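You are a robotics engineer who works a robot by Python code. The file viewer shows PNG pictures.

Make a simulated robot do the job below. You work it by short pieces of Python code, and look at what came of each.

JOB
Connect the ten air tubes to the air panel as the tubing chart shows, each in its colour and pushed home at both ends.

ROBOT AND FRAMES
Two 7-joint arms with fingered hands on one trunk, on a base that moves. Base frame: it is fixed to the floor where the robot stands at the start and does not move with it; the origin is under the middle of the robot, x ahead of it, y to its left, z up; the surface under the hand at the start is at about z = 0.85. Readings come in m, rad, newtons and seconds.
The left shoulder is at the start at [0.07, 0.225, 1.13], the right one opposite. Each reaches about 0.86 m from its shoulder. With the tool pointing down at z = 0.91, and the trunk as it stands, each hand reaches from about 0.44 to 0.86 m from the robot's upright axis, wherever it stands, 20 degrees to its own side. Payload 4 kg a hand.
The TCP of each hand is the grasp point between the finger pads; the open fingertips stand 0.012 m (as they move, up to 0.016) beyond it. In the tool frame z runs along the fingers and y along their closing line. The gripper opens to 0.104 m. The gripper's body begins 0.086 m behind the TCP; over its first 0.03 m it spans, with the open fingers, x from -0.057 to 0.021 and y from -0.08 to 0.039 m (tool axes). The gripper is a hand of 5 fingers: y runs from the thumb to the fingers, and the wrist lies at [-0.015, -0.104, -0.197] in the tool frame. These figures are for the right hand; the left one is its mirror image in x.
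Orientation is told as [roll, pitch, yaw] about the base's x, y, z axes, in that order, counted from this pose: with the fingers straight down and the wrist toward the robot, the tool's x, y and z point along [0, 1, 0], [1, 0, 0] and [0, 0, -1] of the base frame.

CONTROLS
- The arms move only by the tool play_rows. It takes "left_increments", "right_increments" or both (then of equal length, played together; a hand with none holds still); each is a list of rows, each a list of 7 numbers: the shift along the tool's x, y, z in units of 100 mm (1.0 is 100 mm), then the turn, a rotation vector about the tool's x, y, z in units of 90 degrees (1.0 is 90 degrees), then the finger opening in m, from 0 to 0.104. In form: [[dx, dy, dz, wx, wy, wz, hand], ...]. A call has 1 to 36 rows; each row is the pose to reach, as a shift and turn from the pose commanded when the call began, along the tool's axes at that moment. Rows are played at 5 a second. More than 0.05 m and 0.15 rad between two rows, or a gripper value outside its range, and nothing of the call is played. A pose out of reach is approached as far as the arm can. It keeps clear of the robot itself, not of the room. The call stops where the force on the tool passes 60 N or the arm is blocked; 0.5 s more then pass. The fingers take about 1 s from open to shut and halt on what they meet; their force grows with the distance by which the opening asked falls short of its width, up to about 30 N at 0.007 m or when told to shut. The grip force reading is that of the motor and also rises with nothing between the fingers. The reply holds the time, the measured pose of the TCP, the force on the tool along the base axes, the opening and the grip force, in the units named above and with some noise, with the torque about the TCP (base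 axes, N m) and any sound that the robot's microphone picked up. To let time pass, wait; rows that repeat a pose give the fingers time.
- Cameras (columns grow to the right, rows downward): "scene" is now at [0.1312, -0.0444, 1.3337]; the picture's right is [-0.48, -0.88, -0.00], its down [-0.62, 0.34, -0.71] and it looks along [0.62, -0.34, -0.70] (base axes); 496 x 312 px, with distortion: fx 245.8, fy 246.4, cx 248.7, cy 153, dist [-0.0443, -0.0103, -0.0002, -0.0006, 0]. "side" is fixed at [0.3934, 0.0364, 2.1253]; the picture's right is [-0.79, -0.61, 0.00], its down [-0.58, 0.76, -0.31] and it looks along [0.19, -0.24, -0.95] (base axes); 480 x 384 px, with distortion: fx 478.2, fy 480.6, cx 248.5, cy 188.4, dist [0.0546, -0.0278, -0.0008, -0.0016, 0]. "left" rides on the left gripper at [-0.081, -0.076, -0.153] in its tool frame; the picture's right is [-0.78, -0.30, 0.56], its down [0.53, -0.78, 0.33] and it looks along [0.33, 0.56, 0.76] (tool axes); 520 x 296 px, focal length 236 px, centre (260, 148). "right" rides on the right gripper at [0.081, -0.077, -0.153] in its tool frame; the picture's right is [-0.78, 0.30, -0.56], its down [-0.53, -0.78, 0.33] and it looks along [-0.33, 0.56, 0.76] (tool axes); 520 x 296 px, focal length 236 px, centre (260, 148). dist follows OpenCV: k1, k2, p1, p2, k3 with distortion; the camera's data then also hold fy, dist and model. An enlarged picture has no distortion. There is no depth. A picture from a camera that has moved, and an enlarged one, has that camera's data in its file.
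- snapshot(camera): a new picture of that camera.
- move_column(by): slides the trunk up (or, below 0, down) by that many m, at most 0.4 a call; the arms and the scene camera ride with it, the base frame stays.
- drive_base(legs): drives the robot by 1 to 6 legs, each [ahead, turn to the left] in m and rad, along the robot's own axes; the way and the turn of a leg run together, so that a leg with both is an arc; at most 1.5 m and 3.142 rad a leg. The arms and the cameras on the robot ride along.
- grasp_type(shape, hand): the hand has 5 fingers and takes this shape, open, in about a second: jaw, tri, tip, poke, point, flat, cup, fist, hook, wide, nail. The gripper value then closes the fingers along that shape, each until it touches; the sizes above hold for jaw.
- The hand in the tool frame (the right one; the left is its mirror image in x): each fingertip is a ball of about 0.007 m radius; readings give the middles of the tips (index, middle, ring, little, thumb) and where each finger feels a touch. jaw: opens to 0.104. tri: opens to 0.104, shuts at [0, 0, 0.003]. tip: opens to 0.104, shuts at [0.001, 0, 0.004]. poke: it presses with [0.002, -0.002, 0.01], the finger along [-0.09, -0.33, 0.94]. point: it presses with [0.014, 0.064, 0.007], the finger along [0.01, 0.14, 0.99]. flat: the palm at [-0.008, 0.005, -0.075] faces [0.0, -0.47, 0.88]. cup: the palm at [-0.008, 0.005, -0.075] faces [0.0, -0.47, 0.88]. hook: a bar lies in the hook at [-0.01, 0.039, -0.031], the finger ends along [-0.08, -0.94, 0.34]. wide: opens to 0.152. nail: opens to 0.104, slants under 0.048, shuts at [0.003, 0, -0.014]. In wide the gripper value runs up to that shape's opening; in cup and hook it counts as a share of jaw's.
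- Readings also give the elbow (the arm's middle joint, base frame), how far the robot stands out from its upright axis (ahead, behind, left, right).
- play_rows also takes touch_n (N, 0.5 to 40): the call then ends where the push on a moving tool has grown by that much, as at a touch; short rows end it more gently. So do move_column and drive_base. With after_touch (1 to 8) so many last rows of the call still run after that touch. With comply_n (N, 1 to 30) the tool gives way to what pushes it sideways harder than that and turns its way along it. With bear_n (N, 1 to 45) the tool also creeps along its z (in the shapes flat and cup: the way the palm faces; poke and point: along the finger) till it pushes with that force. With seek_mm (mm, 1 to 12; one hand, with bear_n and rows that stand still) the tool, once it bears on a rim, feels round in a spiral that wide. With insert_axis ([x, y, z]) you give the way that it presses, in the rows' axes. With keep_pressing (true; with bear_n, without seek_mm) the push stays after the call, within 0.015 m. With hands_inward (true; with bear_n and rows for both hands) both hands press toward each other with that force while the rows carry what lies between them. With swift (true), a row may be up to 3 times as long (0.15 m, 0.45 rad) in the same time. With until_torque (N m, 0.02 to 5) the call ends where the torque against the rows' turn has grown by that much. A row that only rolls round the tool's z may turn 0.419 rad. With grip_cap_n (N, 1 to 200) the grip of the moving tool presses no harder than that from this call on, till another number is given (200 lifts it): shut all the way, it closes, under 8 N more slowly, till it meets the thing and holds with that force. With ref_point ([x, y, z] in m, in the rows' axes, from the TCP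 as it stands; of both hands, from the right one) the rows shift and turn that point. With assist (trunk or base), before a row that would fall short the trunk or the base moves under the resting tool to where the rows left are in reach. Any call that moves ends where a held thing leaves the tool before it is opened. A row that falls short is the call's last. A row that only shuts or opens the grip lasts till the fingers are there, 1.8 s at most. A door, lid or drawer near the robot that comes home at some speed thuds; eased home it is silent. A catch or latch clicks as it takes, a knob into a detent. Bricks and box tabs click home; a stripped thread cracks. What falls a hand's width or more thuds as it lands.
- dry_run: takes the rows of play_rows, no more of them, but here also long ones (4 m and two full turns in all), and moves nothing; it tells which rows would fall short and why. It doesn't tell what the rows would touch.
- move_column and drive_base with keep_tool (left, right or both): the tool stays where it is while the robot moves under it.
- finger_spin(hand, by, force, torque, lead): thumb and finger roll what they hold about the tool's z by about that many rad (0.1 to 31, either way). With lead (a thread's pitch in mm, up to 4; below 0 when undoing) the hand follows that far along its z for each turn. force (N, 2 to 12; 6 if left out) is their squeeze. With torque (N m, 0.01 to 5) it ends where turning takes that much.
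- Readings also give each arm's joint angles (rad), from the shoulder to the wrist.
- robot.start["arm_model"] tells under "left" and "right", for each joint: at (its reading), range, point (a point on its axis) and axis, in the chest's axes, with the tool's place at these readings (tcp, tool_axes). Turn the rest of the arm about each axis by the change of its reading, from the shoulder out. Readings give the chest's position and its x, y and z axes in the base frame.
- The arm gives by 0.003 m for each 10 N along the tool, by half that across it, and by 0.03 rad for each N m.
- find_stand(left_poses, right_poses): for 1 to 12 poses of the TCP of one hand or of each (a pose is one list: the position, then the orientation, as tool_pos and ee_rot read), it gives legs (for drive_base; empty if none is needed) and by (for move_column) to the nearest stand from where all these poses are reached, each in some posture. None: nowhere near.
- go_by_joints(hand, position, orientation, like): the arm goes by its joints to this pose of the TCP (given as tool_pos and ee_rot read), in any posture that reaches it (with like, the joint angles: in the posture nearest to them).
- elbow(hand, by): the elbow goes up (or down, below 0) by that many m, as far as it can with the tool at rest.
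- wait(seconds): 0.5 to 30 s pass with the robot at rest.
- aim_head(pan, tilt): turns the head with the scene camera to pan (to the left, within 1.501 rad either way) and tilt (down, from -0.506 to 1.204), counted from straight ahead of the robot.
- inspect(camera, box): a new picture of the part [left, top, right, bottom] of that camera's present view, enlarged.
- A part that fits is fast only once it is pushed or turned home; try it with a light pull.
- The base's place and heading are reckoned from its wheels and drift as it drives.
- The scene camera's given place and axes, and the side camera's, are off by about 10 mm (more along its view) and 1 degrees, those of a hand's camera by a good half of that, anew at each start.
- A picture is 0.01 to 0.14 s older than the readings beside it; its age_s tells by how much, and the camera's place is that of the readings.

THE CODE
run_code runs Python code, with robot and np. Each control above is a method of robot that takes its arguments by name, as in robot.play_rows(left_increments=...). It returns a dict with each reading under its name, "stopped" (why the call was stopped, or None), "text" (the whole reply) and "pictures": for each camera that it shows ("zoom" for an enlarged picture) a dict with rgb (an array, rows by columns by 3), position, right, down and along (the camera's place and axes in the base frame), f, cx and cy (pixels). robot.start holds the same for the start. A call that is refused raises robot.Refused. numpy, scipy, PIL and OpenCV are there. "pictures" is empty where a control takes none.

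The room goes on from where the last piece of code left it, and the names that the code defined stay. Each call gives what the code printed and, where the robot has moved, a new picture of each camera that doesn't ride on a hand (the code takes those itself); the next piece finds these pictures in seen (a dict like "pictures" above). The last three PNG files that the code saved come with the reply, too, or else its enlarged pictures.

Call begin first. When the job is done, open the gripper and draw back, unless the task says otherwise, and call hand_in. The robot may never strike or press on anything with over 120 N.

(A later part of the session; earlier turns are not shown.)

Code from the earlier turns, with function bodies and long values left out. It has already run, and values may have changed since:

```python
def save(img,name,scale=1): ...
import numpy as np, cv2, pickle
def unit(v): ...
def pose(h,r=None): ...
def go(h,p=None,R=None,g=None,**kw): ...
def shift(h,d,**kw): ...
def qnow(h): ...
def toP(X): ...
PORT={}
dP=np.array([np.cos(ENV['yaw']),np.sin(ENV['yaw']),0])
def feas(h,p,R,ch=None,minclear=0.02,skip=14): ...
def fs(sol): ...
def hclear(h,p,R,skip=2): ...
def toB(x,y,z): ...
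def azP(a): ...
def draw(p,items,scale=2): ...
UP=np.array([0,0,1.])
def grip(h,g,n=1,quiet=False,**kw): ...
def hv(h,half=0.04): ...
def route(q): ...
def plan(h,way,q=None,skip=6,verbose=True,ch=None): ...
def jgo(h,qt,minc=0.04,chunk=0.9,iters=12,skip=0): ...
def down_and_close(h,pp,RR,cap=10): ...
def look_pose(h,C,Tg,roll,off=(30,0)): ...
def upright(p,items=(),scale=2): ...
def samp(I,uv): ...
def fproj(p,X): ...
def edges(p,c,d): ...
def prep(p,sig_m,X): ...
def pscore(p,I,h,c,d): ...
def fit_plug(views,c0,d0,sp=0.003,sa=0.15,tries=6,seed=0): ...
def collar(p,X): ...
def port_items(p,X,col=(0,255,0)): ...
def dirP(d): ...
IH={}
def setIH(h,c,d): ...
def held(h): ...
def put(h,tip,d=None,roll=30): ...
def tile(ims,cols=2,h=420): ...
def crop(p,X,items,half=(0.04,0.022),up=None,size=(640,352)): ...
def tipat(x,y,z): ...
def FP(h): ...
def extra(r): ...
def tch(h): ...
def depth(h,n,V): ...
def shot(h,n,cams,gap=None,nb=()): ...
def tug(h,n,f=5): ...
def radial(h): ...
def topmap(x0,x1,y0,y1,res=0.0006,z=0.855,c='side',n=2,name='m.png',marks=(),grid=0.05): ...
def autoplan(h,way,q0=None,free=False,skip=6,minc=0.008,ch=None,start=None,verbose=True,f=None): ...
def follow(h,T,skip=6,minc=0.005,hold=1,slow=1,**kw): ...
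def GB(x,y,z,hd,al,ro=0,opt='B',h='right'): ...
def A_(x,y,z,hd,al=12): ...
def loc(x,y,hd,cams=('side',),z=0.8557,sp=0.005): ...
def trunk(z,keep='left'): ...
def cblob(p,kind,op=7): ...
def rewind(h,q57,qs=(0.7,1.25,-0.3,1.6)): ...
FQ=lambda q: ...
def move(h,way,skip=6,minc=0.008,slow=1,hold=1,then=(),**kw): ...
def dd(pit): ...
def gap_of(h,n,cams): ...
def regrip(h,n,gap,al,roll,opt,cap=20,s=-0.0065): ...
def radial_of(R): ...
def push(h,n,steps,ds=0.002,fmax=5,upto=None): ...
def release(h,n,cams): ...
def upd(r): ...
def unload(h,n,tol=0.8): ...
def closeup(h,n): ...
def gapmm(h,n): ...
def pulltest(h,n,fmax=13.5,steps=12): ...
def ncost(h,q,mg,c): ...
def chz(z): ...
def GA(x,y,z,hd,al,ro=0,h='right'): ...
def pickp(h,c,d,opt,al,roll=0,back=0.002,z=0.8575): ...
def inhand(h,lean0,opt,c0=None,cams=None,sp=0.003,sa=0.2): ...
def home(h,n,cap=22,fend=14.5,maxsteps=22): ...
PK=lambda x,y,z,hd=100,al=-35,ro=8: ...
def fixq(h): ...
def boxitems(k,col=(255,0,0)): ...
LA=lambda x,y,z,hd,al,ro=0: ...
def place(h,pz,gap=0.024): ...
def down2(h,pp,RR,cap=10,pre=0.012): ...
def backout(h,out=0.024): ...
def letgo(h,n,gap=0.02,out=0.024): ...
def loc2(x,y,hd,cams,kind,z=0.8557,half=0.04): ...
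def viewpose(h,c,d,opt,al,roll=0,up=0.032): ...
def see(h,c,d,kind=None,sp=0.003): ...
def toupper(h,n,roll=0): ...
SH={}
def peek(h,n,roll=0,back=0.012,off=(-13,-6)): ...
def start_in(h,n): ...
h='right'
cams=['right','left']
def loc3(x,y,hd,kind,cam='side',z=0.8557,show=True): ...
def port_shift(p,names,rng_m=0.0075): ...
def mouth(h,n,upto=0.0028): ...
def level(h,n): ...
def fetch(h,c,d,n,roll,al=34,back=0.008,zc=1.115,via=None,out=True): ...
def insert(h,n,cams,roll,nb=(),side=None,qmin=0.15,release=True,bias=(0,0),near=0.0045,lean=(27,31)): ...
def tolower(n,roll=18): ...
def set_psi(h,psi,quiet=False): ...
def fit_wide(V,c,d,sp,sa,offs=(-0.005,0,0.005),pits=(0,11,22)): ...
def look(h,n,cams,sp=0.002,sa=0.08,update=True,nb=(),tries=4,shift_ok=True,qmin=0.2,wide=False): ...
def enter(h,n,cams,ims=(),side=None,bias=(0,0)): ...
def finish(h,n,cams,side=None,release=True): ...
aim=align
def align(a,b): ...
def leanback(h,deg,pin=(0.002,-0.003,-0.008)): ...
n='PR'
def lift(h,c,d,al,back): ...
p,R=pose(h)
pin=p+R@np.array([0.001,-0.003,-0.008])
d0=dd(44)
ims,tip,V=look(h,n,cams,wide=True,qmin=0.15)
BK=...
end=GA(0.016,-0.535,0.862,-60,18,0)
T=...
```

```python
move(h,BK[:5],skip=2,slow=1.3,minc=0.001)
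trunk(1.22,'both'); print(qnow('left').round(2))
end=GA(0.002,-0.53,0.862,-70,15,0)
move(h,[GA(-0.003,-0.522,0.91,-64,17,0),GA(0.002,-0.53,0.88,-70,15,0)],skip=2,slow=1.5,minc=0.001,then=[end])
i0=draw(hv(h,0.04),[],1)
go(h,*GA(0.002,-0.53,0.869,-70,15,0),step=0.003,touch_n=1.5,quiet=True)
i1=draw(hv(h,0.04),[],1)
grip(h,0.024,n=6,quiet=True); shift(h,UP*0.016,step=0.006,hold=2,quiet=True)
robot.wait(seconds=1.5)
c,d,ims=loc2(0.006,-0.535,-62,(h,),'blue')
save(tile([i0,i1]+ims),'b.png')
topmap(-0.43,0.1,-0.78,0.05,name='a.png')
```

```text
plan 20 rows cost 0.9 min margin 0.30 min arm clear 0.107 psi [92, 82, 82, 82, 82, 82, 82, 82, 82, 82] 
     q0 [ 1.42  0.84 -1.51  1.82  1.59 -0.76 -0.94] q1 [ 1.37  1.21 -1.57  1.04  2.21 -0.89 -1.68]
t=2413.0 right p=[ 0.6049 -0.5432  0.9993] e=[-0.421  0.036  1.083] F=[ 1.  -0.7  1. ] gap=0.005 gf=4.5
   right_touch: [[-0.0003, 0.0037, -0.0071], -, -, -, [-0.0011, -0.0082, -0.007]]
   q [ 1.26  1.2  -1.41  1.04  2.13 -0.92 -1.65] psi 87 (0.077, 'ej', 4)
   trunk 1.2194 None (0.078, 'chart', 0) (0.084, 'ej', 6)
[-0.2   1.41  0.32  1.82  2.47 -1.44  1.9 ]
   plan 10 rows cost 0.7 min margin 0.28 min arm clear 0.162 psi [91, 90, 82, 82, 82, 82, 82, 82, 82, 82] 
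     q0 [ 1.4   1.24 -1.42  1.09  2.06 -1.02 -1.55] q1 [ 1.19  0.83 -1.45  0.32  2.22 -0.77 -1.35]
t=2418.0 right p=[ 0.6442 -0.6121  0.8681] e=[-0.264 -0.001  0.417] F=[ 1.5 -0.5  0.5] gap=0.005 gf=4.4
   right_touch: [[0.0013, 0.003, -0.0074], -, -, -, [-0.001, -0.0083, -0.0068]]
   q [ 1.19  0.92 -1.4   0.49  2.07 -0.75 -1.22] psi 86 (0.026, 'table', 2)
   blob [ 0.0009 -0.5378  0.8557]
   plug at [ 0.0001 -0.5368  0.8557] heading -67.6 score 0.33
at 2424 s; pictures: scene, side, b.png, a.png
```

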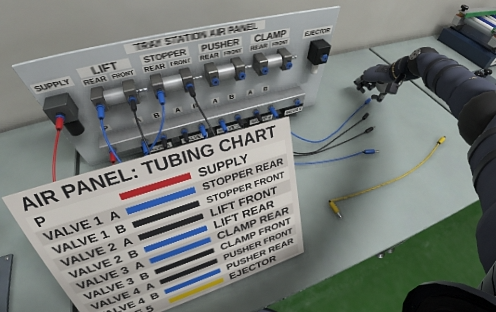

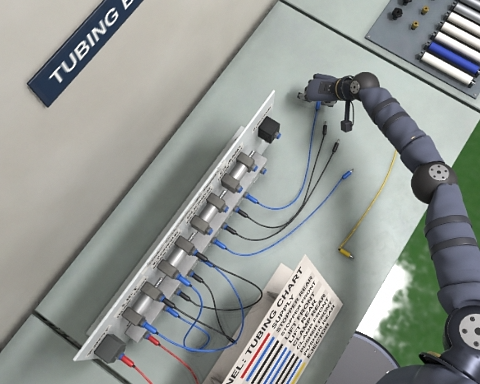

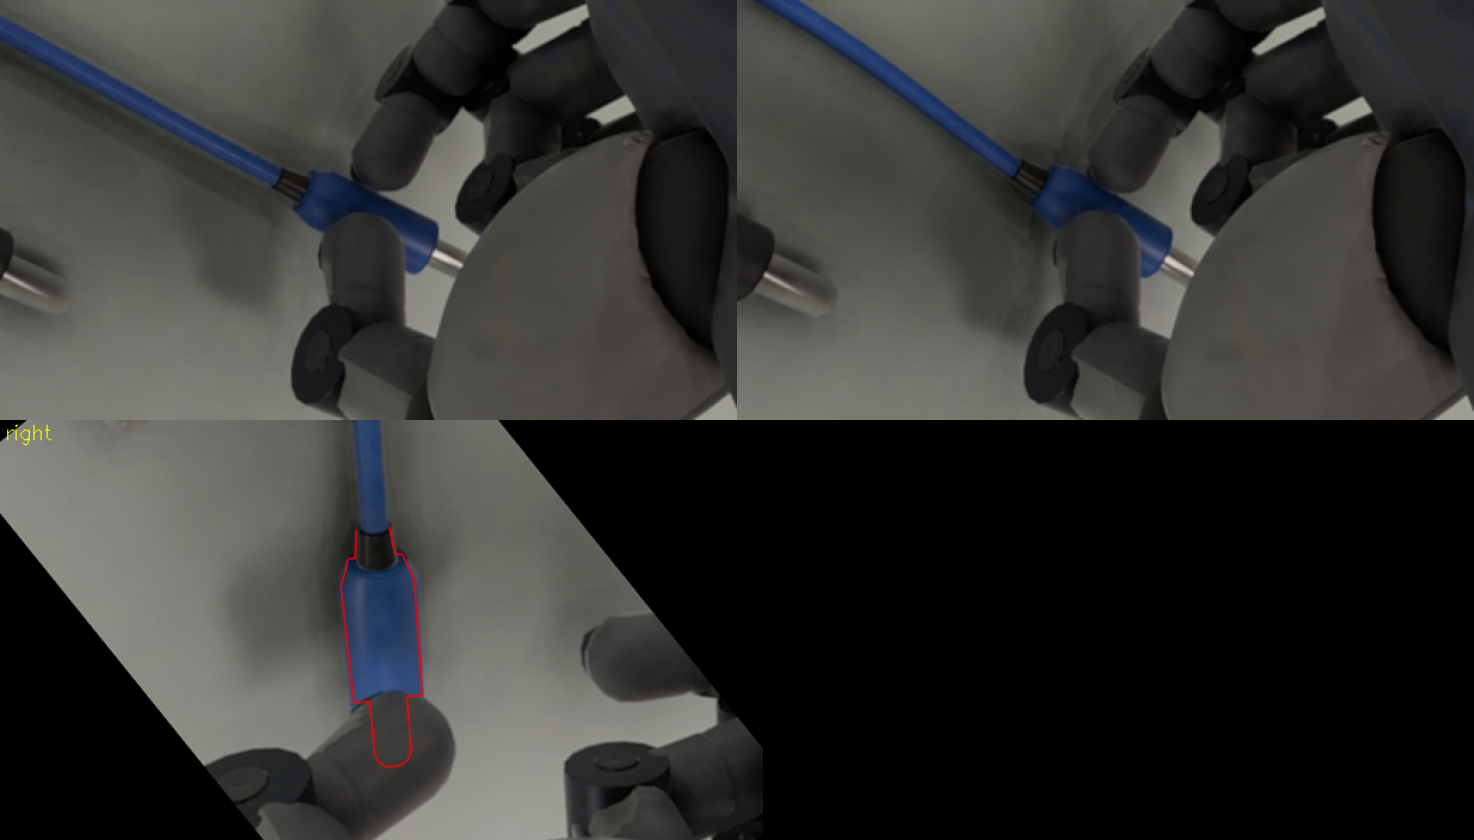

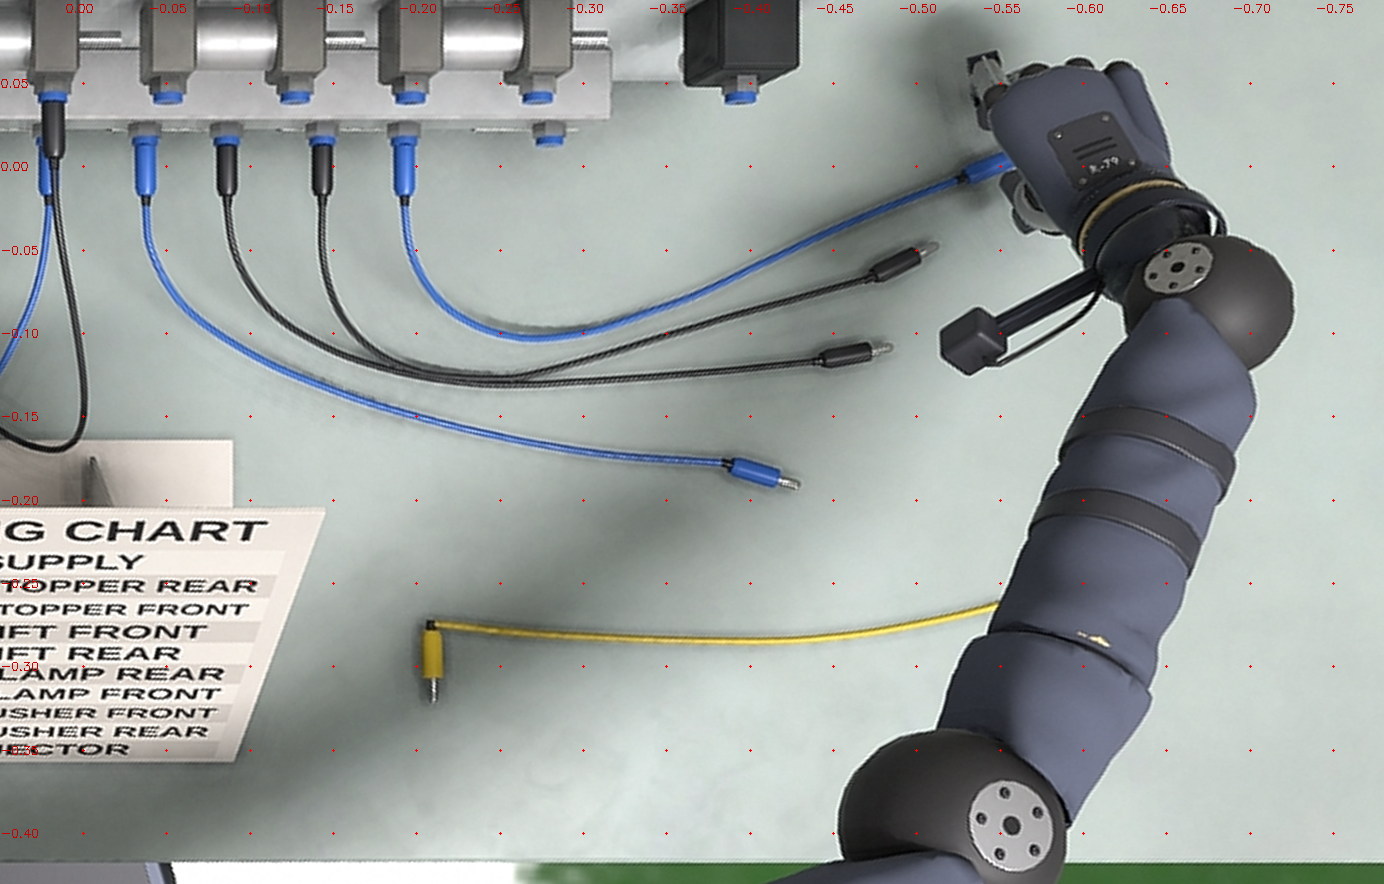

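```python
vp=viewpose(h,c,d,'A',35)
move(h,[vp],skip=2,minc=0.001)
trunk(1.27,'both')
c2,d2,ims2=see(h,c,d,'blue'); print(toP(c2),dirP(d2))
i1=lift(h,c2,d2,35,0.011)
ims,tip,V=look(h,n,[h],shift_ok=False,update=True,sp=0.001,sa=0.03)
save(tile(ims2+i1+ims),'a.png')
```

```text
plan 5 rows cost 0.5 min margin 0.30 min arm clear 0.169 psi [86, 82, 82, 82, 82] 
     q0 [ 1.2   0.91 -1.38  0.48  2.06 -0.77 -1.22] q1 [ 1.04  1.17 -1.34  1.06  1.39 -0.39 -0.7 ]
t=2425.1 right p=[ 0.6244 -0.6194  0.8796] e=[-0.604 -0.004  0.462] F=[-0.4 -0.5 -0.2] gap=0.0242 gf=0.1
   q [ 1.3   1.18 -1.75  1.08  1.53 -0.29 -0.66] psi 71 (0.035, 'table', 2)
   trunk 1.2704 None (0.078, 'chart', 0) (0.055, 'table', 10)
   blob [ 0.0048 -0.5439  0.8557]
   plug at [ 0.0034 -0.5399  0.8557] heading -70.7 score 0.48
[[ 0.002  -0.5405  0.8557]] [-70.7   0. ]
t=2431.0 right p=[ 0.6428 -0.6172  0.8479] e=[-0.61  -0.004  0.403] F=[-0.7  0.5  0.9] gap=0.0244 gf=0.1
   right_touch: [-, -, -, -, [0.0077, -0.0151, -0.0076]]
   stopped in row 9 (right hand): the force on the tool changed by as much as was asked; the commanded pose now lies on the row's line, as far along as the tool got
   off the wanted place mm (panel) [-0.1  0.  -0.1]
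t=2436.1 right p=[ 0.6422 -0.6177  0.8602] e=[-0.611 -0.004  0.401] F=[ 0.3 -1.   0.4] gap=0.0062 gf=4.3
   right_touch: [[0.0029, 0.0041, -0.0129], -, -, -, [0.0046, -0.0066, -0.0133]]
   
   tip-port mm [   2.2 -545.9 -187.3] yaw,pitch [-76.7  12. ] score [0.264, 0.264]
   in hand [-0.003  -0.0066 -0.0081] [-0.9165 -0.0979  0.3879] lean 22.8
at 2436 s; pictures: scene, side, a.png
```

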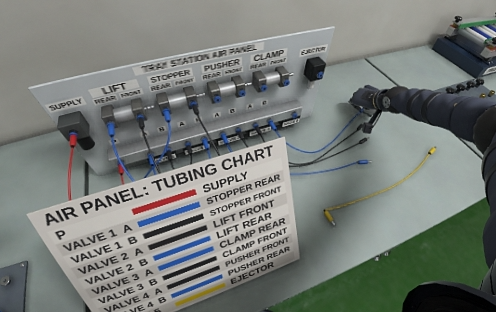

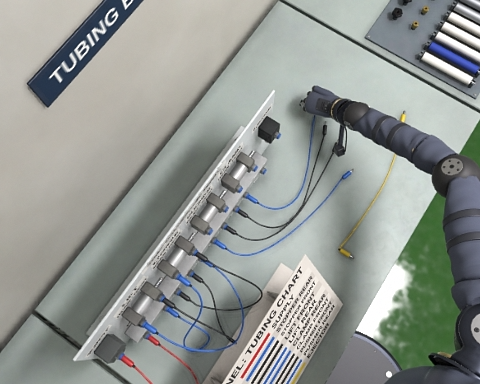

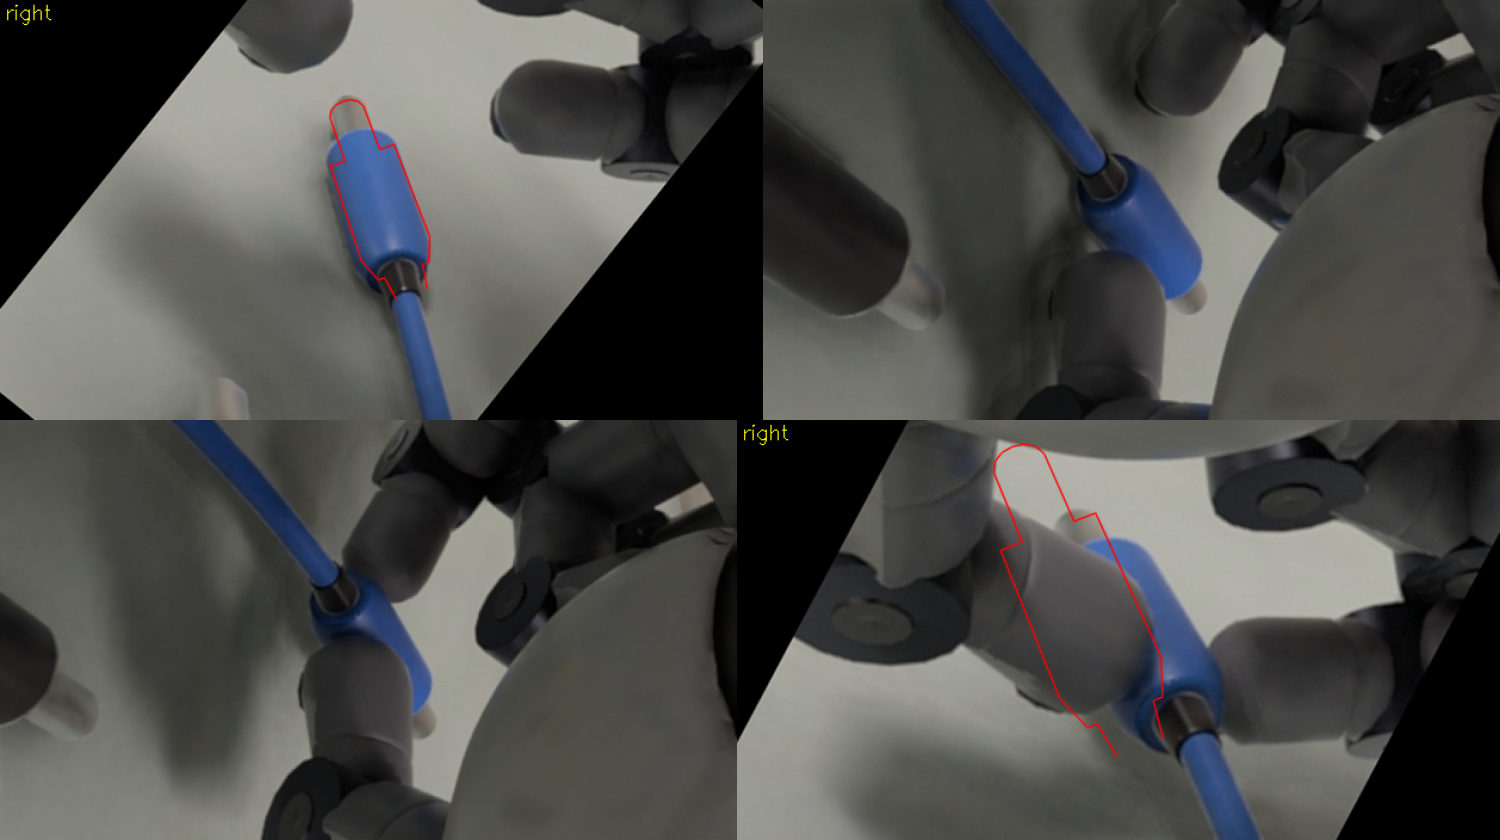

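```python
p,R=pose(h); dh=unit(-R[:,0]*[1,1,0]); print(dirP(dh))
go(h,p-UP*0.016,R,step=0.002,touch_n=2.0,quiet=True); p1=pose(h)[0]; print(p1)
grip(h,0.022,n=5,quiet=True); shift(h,UP*0.003,step=0.003,hold=1,quiet=True)
pp,RR=pickp(h,c2,d2,'A',35,0,0.014)
i1=down2(h,pp,RR,cap=10,pre=0.006); IH[h]=(np.array([-0.004,-0.003,-0.006]),unit([-0.86,-0.04,0.51]))
save(tile(i1),'a.png')
```

```text
[-71.1   0. ]
t=2438.4 right p=[ 0.6426 -0.6175  0.8477] e=[-0.611 -0.004  0.401] F=[-1.1 -0.6  0.7] gap=0.0065 gf=6.3
   right_touch: [[0.0018, 0.0038, -0.0109], -, -, -, [0.0033, -0.0068, -0.0137]]
   stopped in row 7 (right hand): the force on the tool changed by as much as was asked; the commanded pose now lies on the row's line, as far along as the tool got
[ 0.6426 -0.6175  0.8477]
t=2444.8 right p=[ 0.6422 -0.6141  0.8482] e=[-0.612 -0.005  0.401] F=[ 0.7  0.2 -0.2] gap=0.0226 gf=0.1
   stopped in row 10 (right hand): the force on the tool changed by as much as was asked; the commanded pose now lies on the row's line, as far along as the tool got
   off the wanted place mm (panel) [0.5 0.3 0.2]
t=2449.8 right p=[ 0.6417 -0.6135  0.8593] e=[-0.61  -0.003  0.401] F=[-0.2 -0.8 -0.2] gap=0.007 gf=4.2
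   right_touch: [[0.0028, 0.0047, -0.0116], -, -, -, [0.0051, -0.0066, -0.0141]]
at 2450 s; pictures: scene, side, a.png
```

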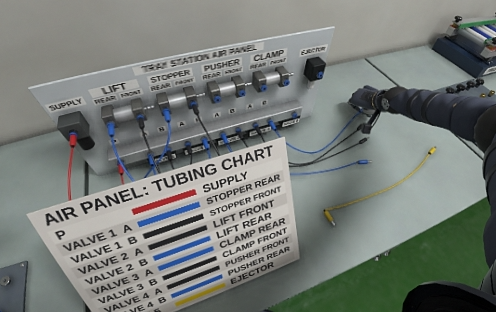

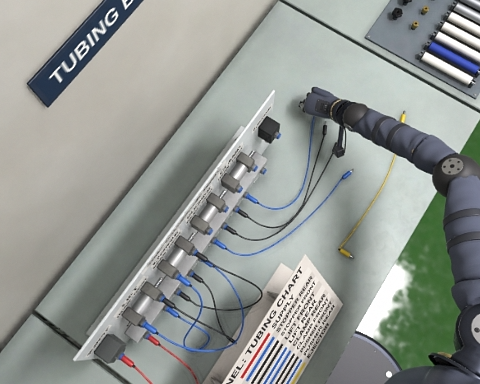

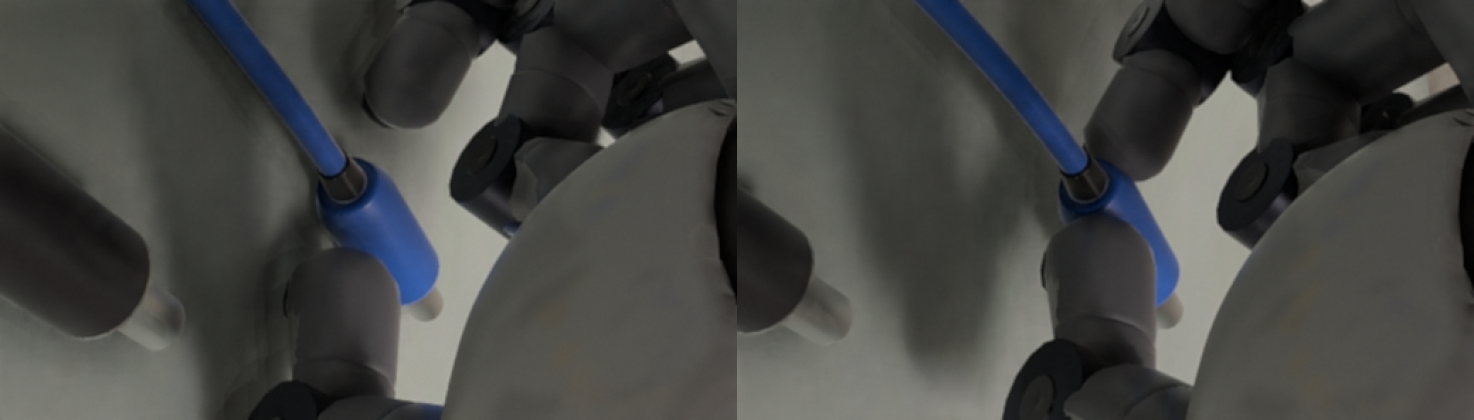

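```python
W=[GA(-0.008,-0.518,0.905,-62,37,0),GA(-0.045,-0.46,0.99,-32,40,0),GA(-0.07,-0.35,1.05,-8,40,0),GA(-0.068,-0.16,1.07,-3,38,0),GA(-0.06,-0.055,1.075,0,33,0),put(h,PORT[n]-dP*0.014,dP,0)]
move(h,W,skip=2,slow=1.1,minc=0.002,then=[put(h,PORT[n]+dP*0.016,dP,0)])
SH.clear(); ims,tip,V=look(h,n,cams,wide=True,qmin=0.15)
save(tile(ims),'a.png')
```

```text
plan 27 rows cost 2.7 min margin 0.51 min arm clear 0.106 psi [75, 82, 82, 82, 82, 82, 82, 82, 82, 82, 82, 82, 82, 82] 
     q0 [ 1.04  1.   -1.51  0.83  1.43 -0.24 -0.63] q1 [ 1.63  0.79 -1.76  1.73  1.78 -0.62 -1.05]
t=2459.7 right p=[ 0.5606 -0.1     1.0544] e=[-0.54   0.004  1.677] F=[-1.2 -0.5 -0.7] gap=0.0059 gf=4.2
   right_touch: [[0.0022, 0.0036, -0.0112], -, -, -, [0.0033, -0.0066, -0.0104]]
   q [ 1.47  0.87 -1.57  1.86  1.57 -0.71 -0.91] psi 90 (0.019, 'chart', 22)
    right shift [-1.4 -3.4] q 0.23  left shift [-0.4 -4.1] q 0.55 
   tip-port mm [-15.5  -0.4   2.6] yaw,pitch [-2.3  1. ] score [0.588, 0.588]
   in hand [-0.0038 -0.0032 -0.0087] [-0.864  -0.0779  0.4975] lean 29.8
at 2460 s; pictures: scene, side, a.png
```

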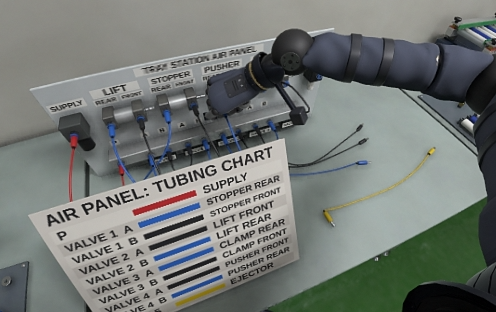

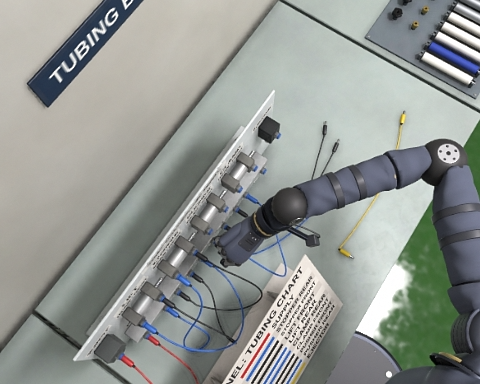

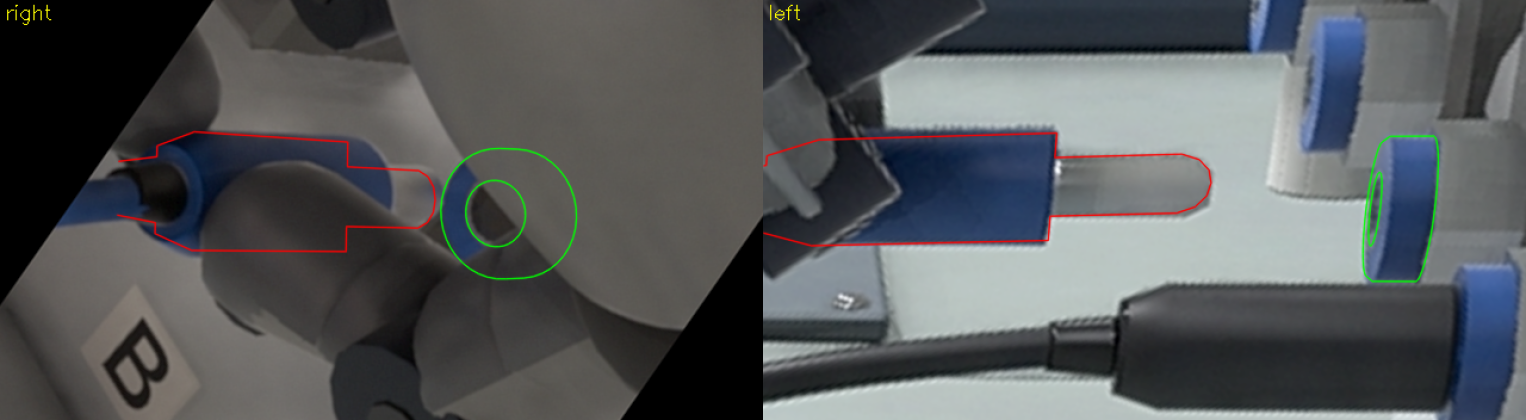

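```python
ims=aim(h,n,cams,0)
s=enter(h,n,cams,ims)
```

```text
right shift [ 0.2 -1.8] q 0.23  left shift [-0.7 -3.9] q 0.50 
   tip-port mm [-4.4  0.1 -0.4] yaw,pitch [ 2.1 -0.5] score [0.641, 0.641]
   in hand [-0.0039 -0.0031 -0.0084] [-0.8639 -0.0424  0.5018] lean 30.1
   mouth -1.3:0.1 | 0.5:-0.0 | 1.5:-0.2 | 3.1:0.9
   level by mm [-0.   1.2 -0.2]
   push (mm:N) 4.7:2.3 | 5.8:4.1 | 8.7:3.2  F [-3.2 -2.1  0.3] gf 13.2 gap 0.0055
at 2471 s; pictures: scene, side, a.png
```

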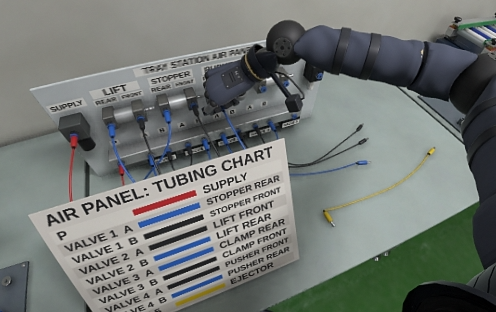

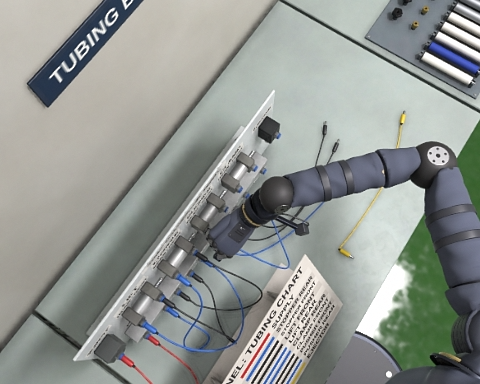

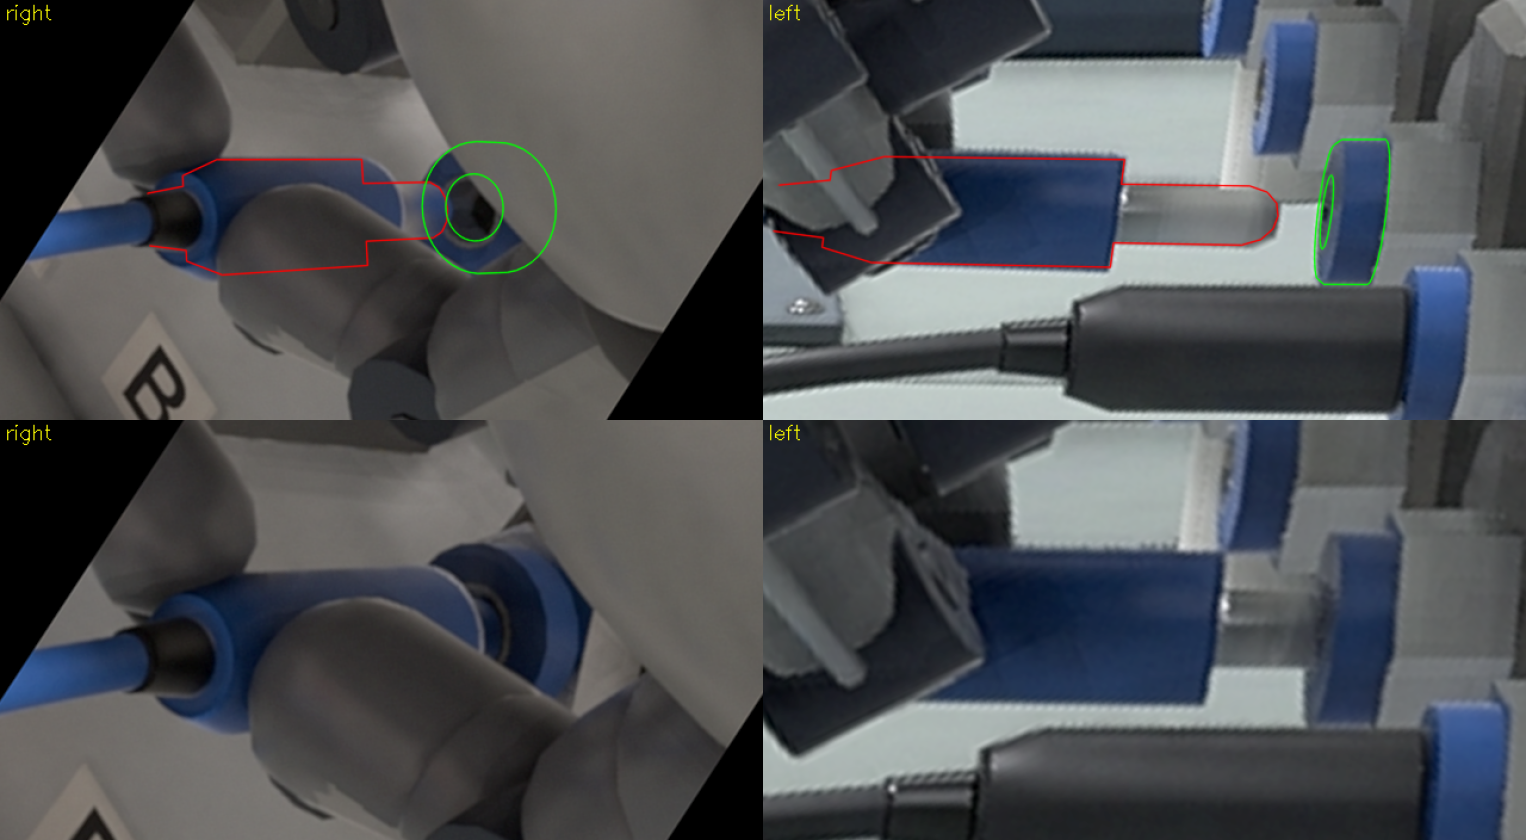

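```python
s=finish(h,n,cams)
def away(h,y1=-0.45):
    y0=toP(pose(h)[0])[0][1]
    move(h,[GA(-0.052,y0,1.115,0,28,0),GA(-0.06,min(y0-0.06,-0.16),1.13,0,28,0),GA(-0.08,min(y0-0.1,-0.36),1.13,-10,30,0),GA(-0.04,-0.56,1.10,-40,32,0)],skip=2,minc=0.001)
if s:
    away(h); topmap(-0.43,0.1,-0.78,0.15,name='b.png')
```

```text
** 2480.8 heard: snap
   home (mm:N) 10.3:5.0 | 10.9:6.2 | 11.2:7.6 | 13.3:8.3 | 13.7:11.3 | 15.3:10.8 | 15.6:13.2 | 20.6:10.3 | 20.3:10.8 | 23.0:10.7* | 25.0:10.4*  F [-10.4  -0.5   2.8] gf 22.3 gap 0.0051
   unloaded [-1.3  0.8  2.7]
t=2488.1 right p=[ 0.5859 -0.103   1.0802] e=[-0.52  -0.006  1.718] F=[-0.1  0.5 -0.3] gap=0.0196 gf=0.0
   q [ 1.499  0.812 -1.527  1.719  1.759 -0.787 -1.087] psi 92 (0.029, 'plugPR', 2)
   SNAP ['1A', '1B', '2A', '2B', '3A', '3B', '4A', '4B', 'LF', 'LR', 'P', 'PR', 'SF', 'SR', 'SUP']
   plan 23 rows cost 0.9 min margin 0.30 min arm clear 0.138 psi [91, 82, 82, 82, 82, 82, 82, 82, 82, 82, 82, 82] 
     q0 [ 1.5   0.81 -1.53  1.72  1.76 -0.79 -1.09] q1 [ 1.66  1.22 -1.79  0.79  2.35 -0.96 -1.81]
t=2497.7 right p=[ 0.6103 -0.647   1.0892] e=[-0.561 -0.001  0.945] F=[-0.6 -0.2  0.4] gap=0.0196 gf=0.1
   q [ 1.7   1.21 -1.89  0.78  2.45 -0.93 -1.86] psi 78 (0.163, 'plate', 4)
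at 2498 s; pictures: scene, side, a.png, b.png
```

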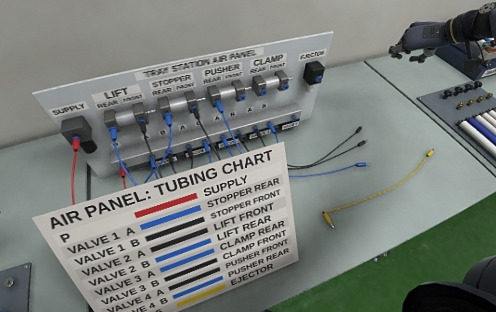

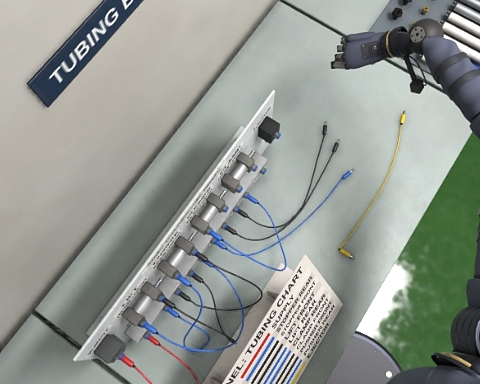

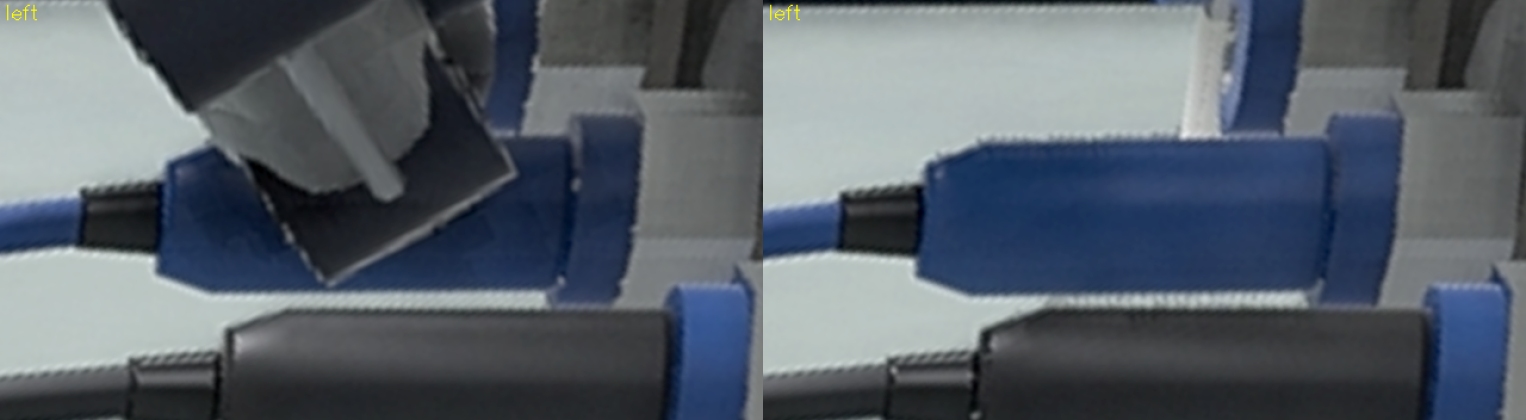

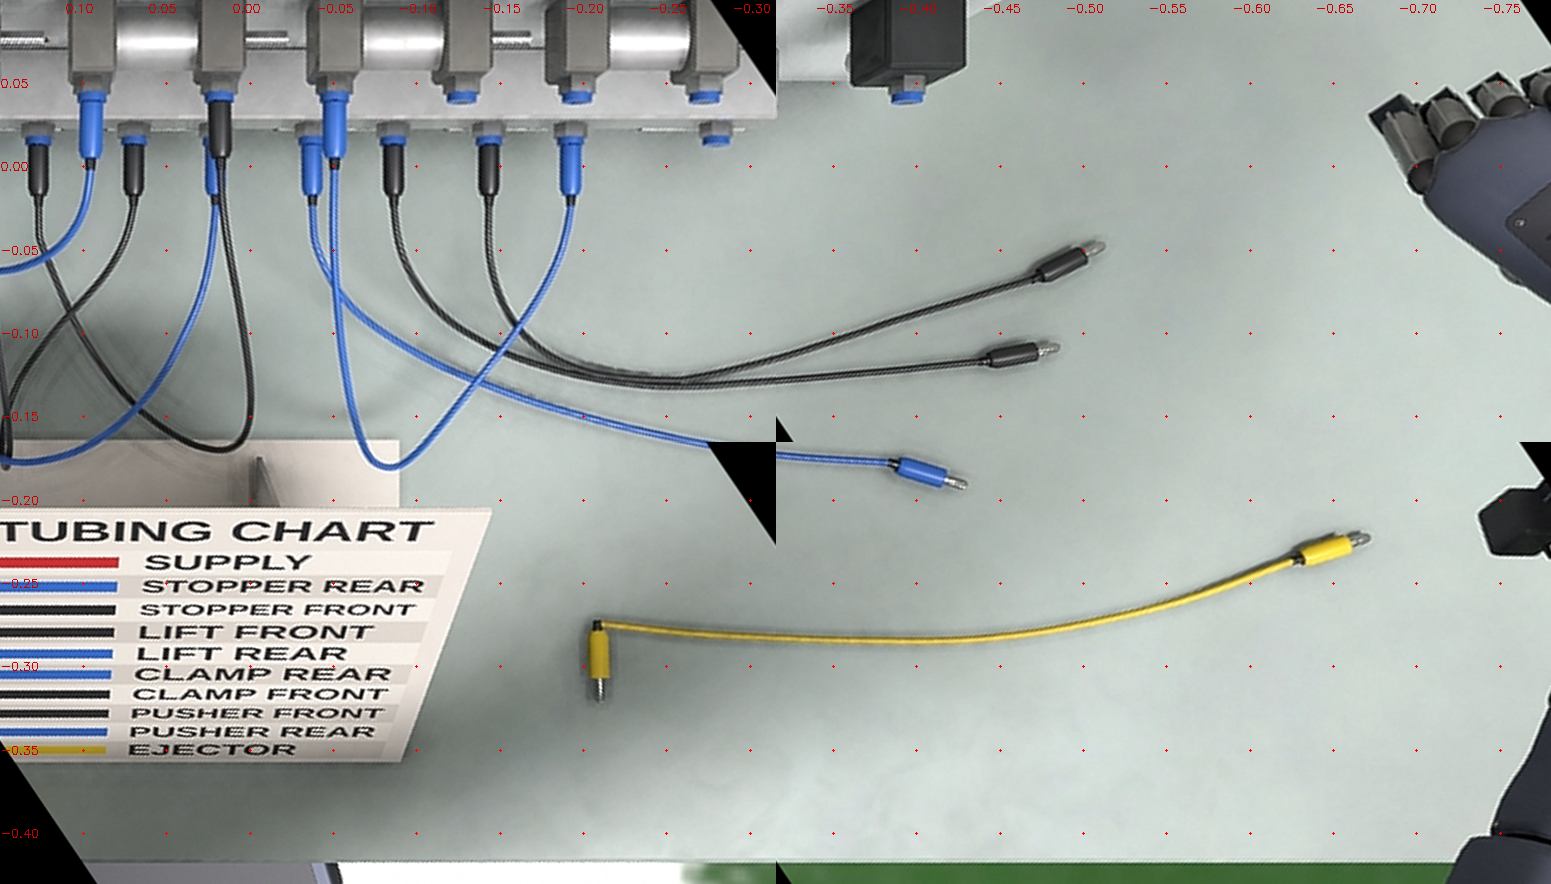

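```python
n='PF'
c=toB(-0.058,-0.486,0.8557); d=azP(-62)
vp=viewpose(h,c,d,'A',35); pp,RR=pickp(h,c,d,'A',35,0,0.012); grip(h,0.024,n=1,quiet=True)
move(h,[(pp+UP*0.12,RR),vp],skip=2,minc=0.001,then=[(pp+UP*0.012,RR),(pp,RR)])
c2,d2,ims2=see(h,c,d,None); print(toP(c2),dirP(d2))
save(tile(ims2),'a.png')
```

```text
plan 11 rows cost 1.5 min margin 0.30 min arm clear 0.139 psi [78, 82, 82, 82, 82, 82, 82, 82, 82, 90, 90] 
     q0 [ 1.7   1.21 -1.89  0.77  2.45 -0.93 -1.86] q1 [ 0.45  1.11 -0.8   1.22  1.05 -0.32 -0.61]
t=2504.9 right p=[ 0.563  -0.5765  0.8803] e=[-0.613  0.     0.553] F=[ 0.8 -0.8 -0.2] gap=0.024 gf=0.0
   q [ 0.59  1.26 -1.02  1.33  1.06 -0.28 -0.45] psi 80 (0.034, 'table', 2)
   plug at [-0.0572 -0.4816  0.8557] heading -65.5 score 0.56
[[-0.0585 -0.4823  0.8557]] [-65.5   0. ]
at 2505 s; pictures: scene, side, a.png
```

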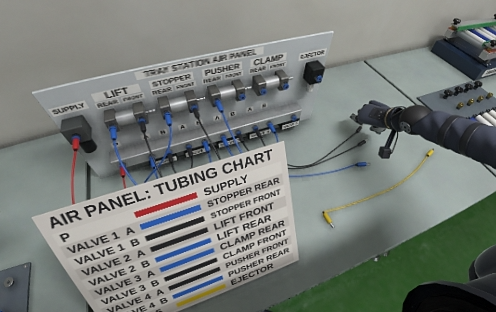

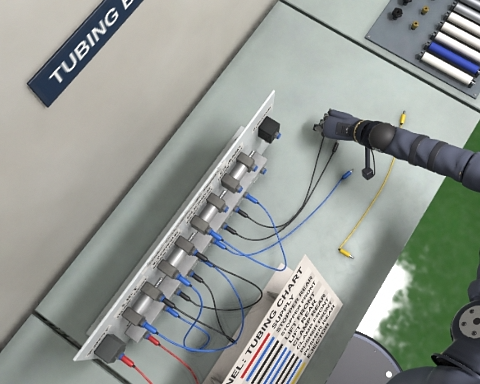

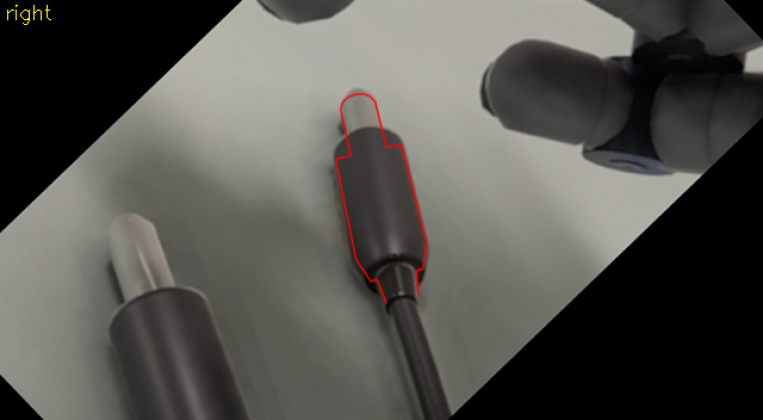

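```python
i1=lift(h,c2,d2,35,0.012); IH[h]=(np.array([-0.004,-0.003,-0.008]),unit([-0.86,-0.04,0.51]))
save(tile(i1),'a.png')
```

```text
t=2508.9 right p=[ 0.5783 -0.5621  0.8473] e=[-0.612 -0.003  0.496] F=[-0.3  0.1  0.4] gap=0.0241 gf=0.1
   right_touch: [[0.0059, 0.0144, -0.0063], -, -, -, -]
   stopped in row 8 (right hand): the force on the tool changed by as much as was asked; the commanded pose now lies on the row's line, as far along as the tool got
   off the wanted place mm (panel) [ 0.3  0.2 -0.7]
t=2514.5 right p=[ 0.5786 -0.5625  0.8581] e=[-0.612 -0.003  0.496] F=[-0.3  0.5 -0.4] gap=0.006 gf=4.6
   right_touch: [[0.0027, 0.004, -0.0121], -, -, -, [0.0026, -0.0076, -0.0127]]
at 2515 s; pictures: scene, side, a.png
```

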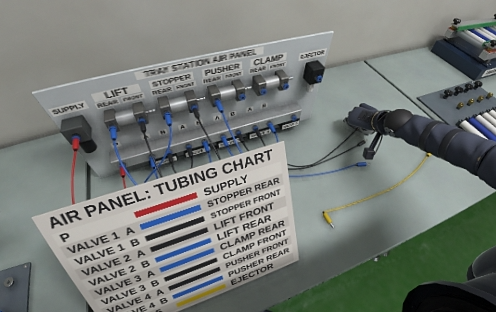

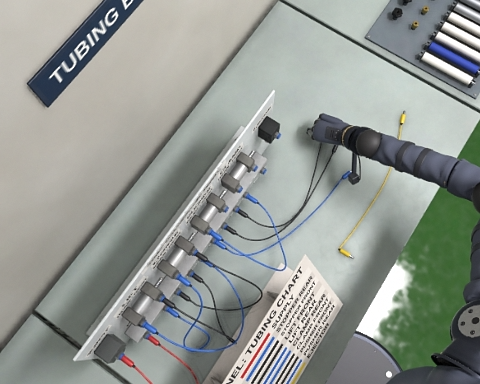

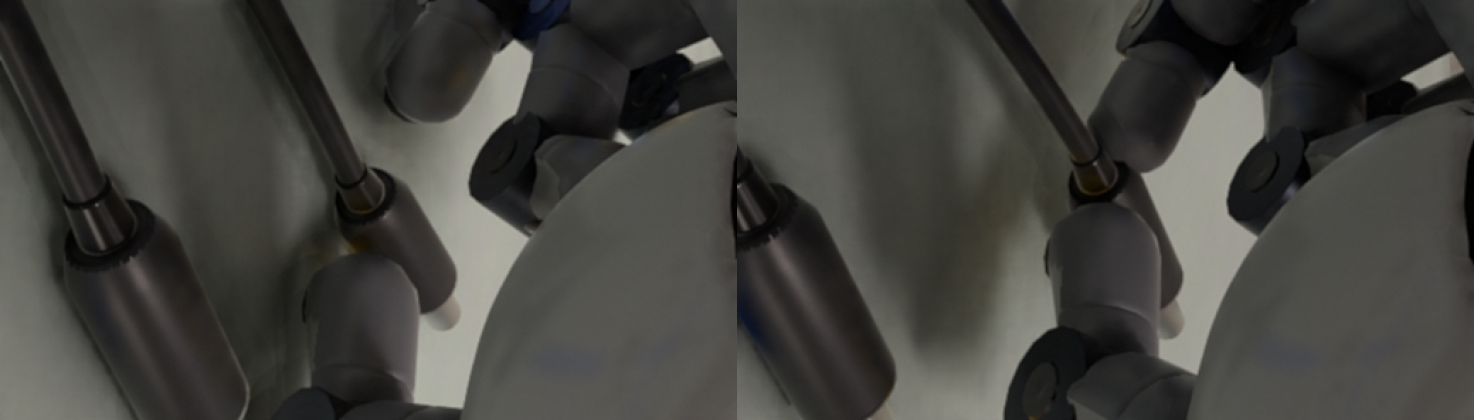

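```python
IH[h]=(np.array([-0.0065,-0.003,-0.0055]),unit([-0.85,-0.04,0.52]))
W=[GA(-0.064,-0.462,0.905,-58,37,0),GA(-0.068,-0.42,0.98,-30,39,0),GA(-0.072,-0.33,1.045,-8,39,0),GA(-0.068,-0.20,1.07,-3,37,0),GA(-0.062,-0.12,1.072,0,33,0),put(h,PORT[n]-dP*0.014,dP,0)]
move(h,W,skip=2,slow=1.1,minc=0.002,then=[put(h,PORT[n]+dP*0.016,dP,0)])
SH.clear(); ims,tip,V=look(h,n,cams,wide=True,qmin=0.15)
save(tile(ims),'a.png')
```

```text
plan 23 rows cost 2.2 min margin 0.30 min arm clear 0.134 psi [86, 90, 90, 90, 90, 90, 90, 90, 90, 90, 90, 90] 
     q0 [ 0.53  1.15 -0.92  1.28  0.81 -0.34 -0.25] q1 [ 1.44  0.94 -1.55  1.71  1.81 -0.73 -1.25]
t=2522.8 right p=[ 0.5618 -0.1638  1.0562] e=[-0.55  -0.001  1.682] F=[-0.1 -0.1 -0.8] gap=0.0061 gf=4.2
   right_touch: [[0.0029, 0.0038, -0.0104], -, -, -, [0.0016, -0.007, -0.0109]]
   q [ 1.38  1.01 -1.47  1.84  1.72 -0.74 -1.16] psi 92 (0.03, 'plugPR', 2)
    right shift [-0.7 -3.6] q 0.12  left shift [-1.  -4.4] q 0.49 
   tip-port mm [-14.8  -0.2   3.2] yaw,pitch [-2.3  1.3] score [0.62, 0.618]
   in hand [-0.0064 -0.0032 -0.0056] [-0.8608 -0.0837  0.502 ] lean 30.1
at 2523 s; pictures: scene, side, a.png
```

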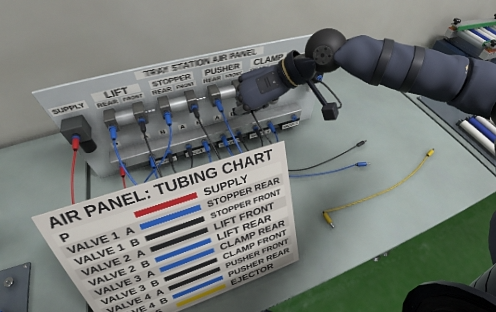

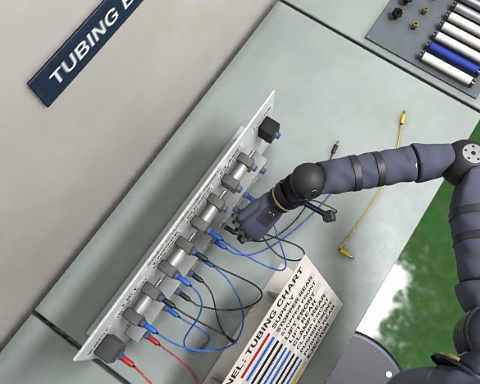

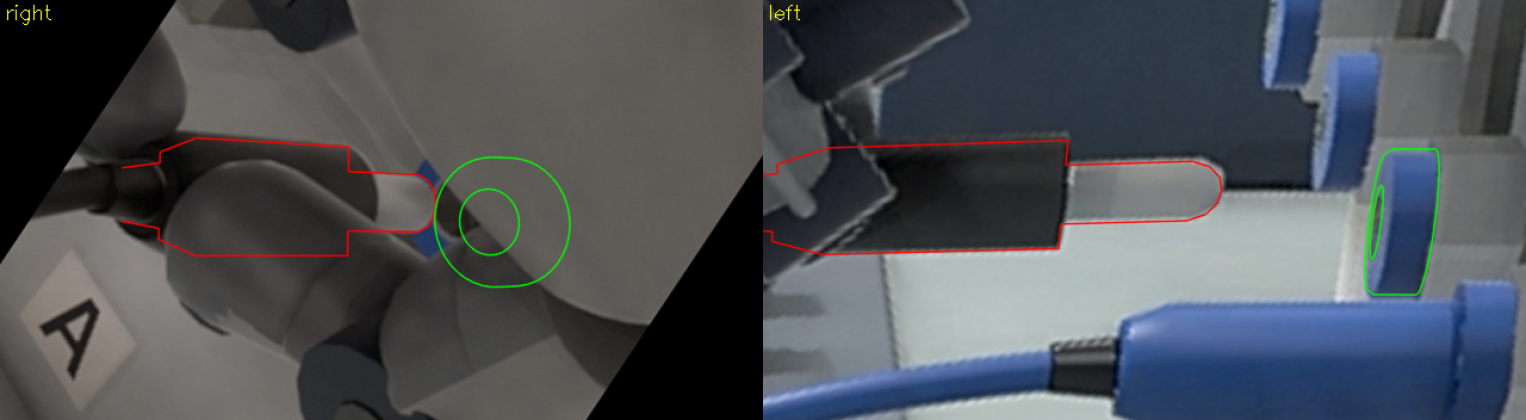

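```python
ims=aim(h,n,cams,0,qmin=0.1)
s=enter(h,n,cams,ims)
```

```text
right shift [ 0.2 -3.1] q 0.13  left shift [-0.8 -4.5] q 0.43 
   tip-port mm [-4.7 -1.4  0.5] yaw,pitch [-2.6  2. ] score [0.669, 0.668]
   in hand [-0.0058 -0.0028 -0.0059] [-0.8722 -0.1299  0.4717] lean 28.1
   mouth -0.1:0.0 | 1.2:0.0 | 3.0:0.5
   level by mm [-0.1 -1.4  1.1]
   push (mm:N) 3.9:1.8 | 8.4:2.7 | 7.8:0.6 | 11.1:0.3  F [-0.3  0.   0.7] gf 6.3 gap 0.0
at 2535 s; pictures: scene, side, a.png
```

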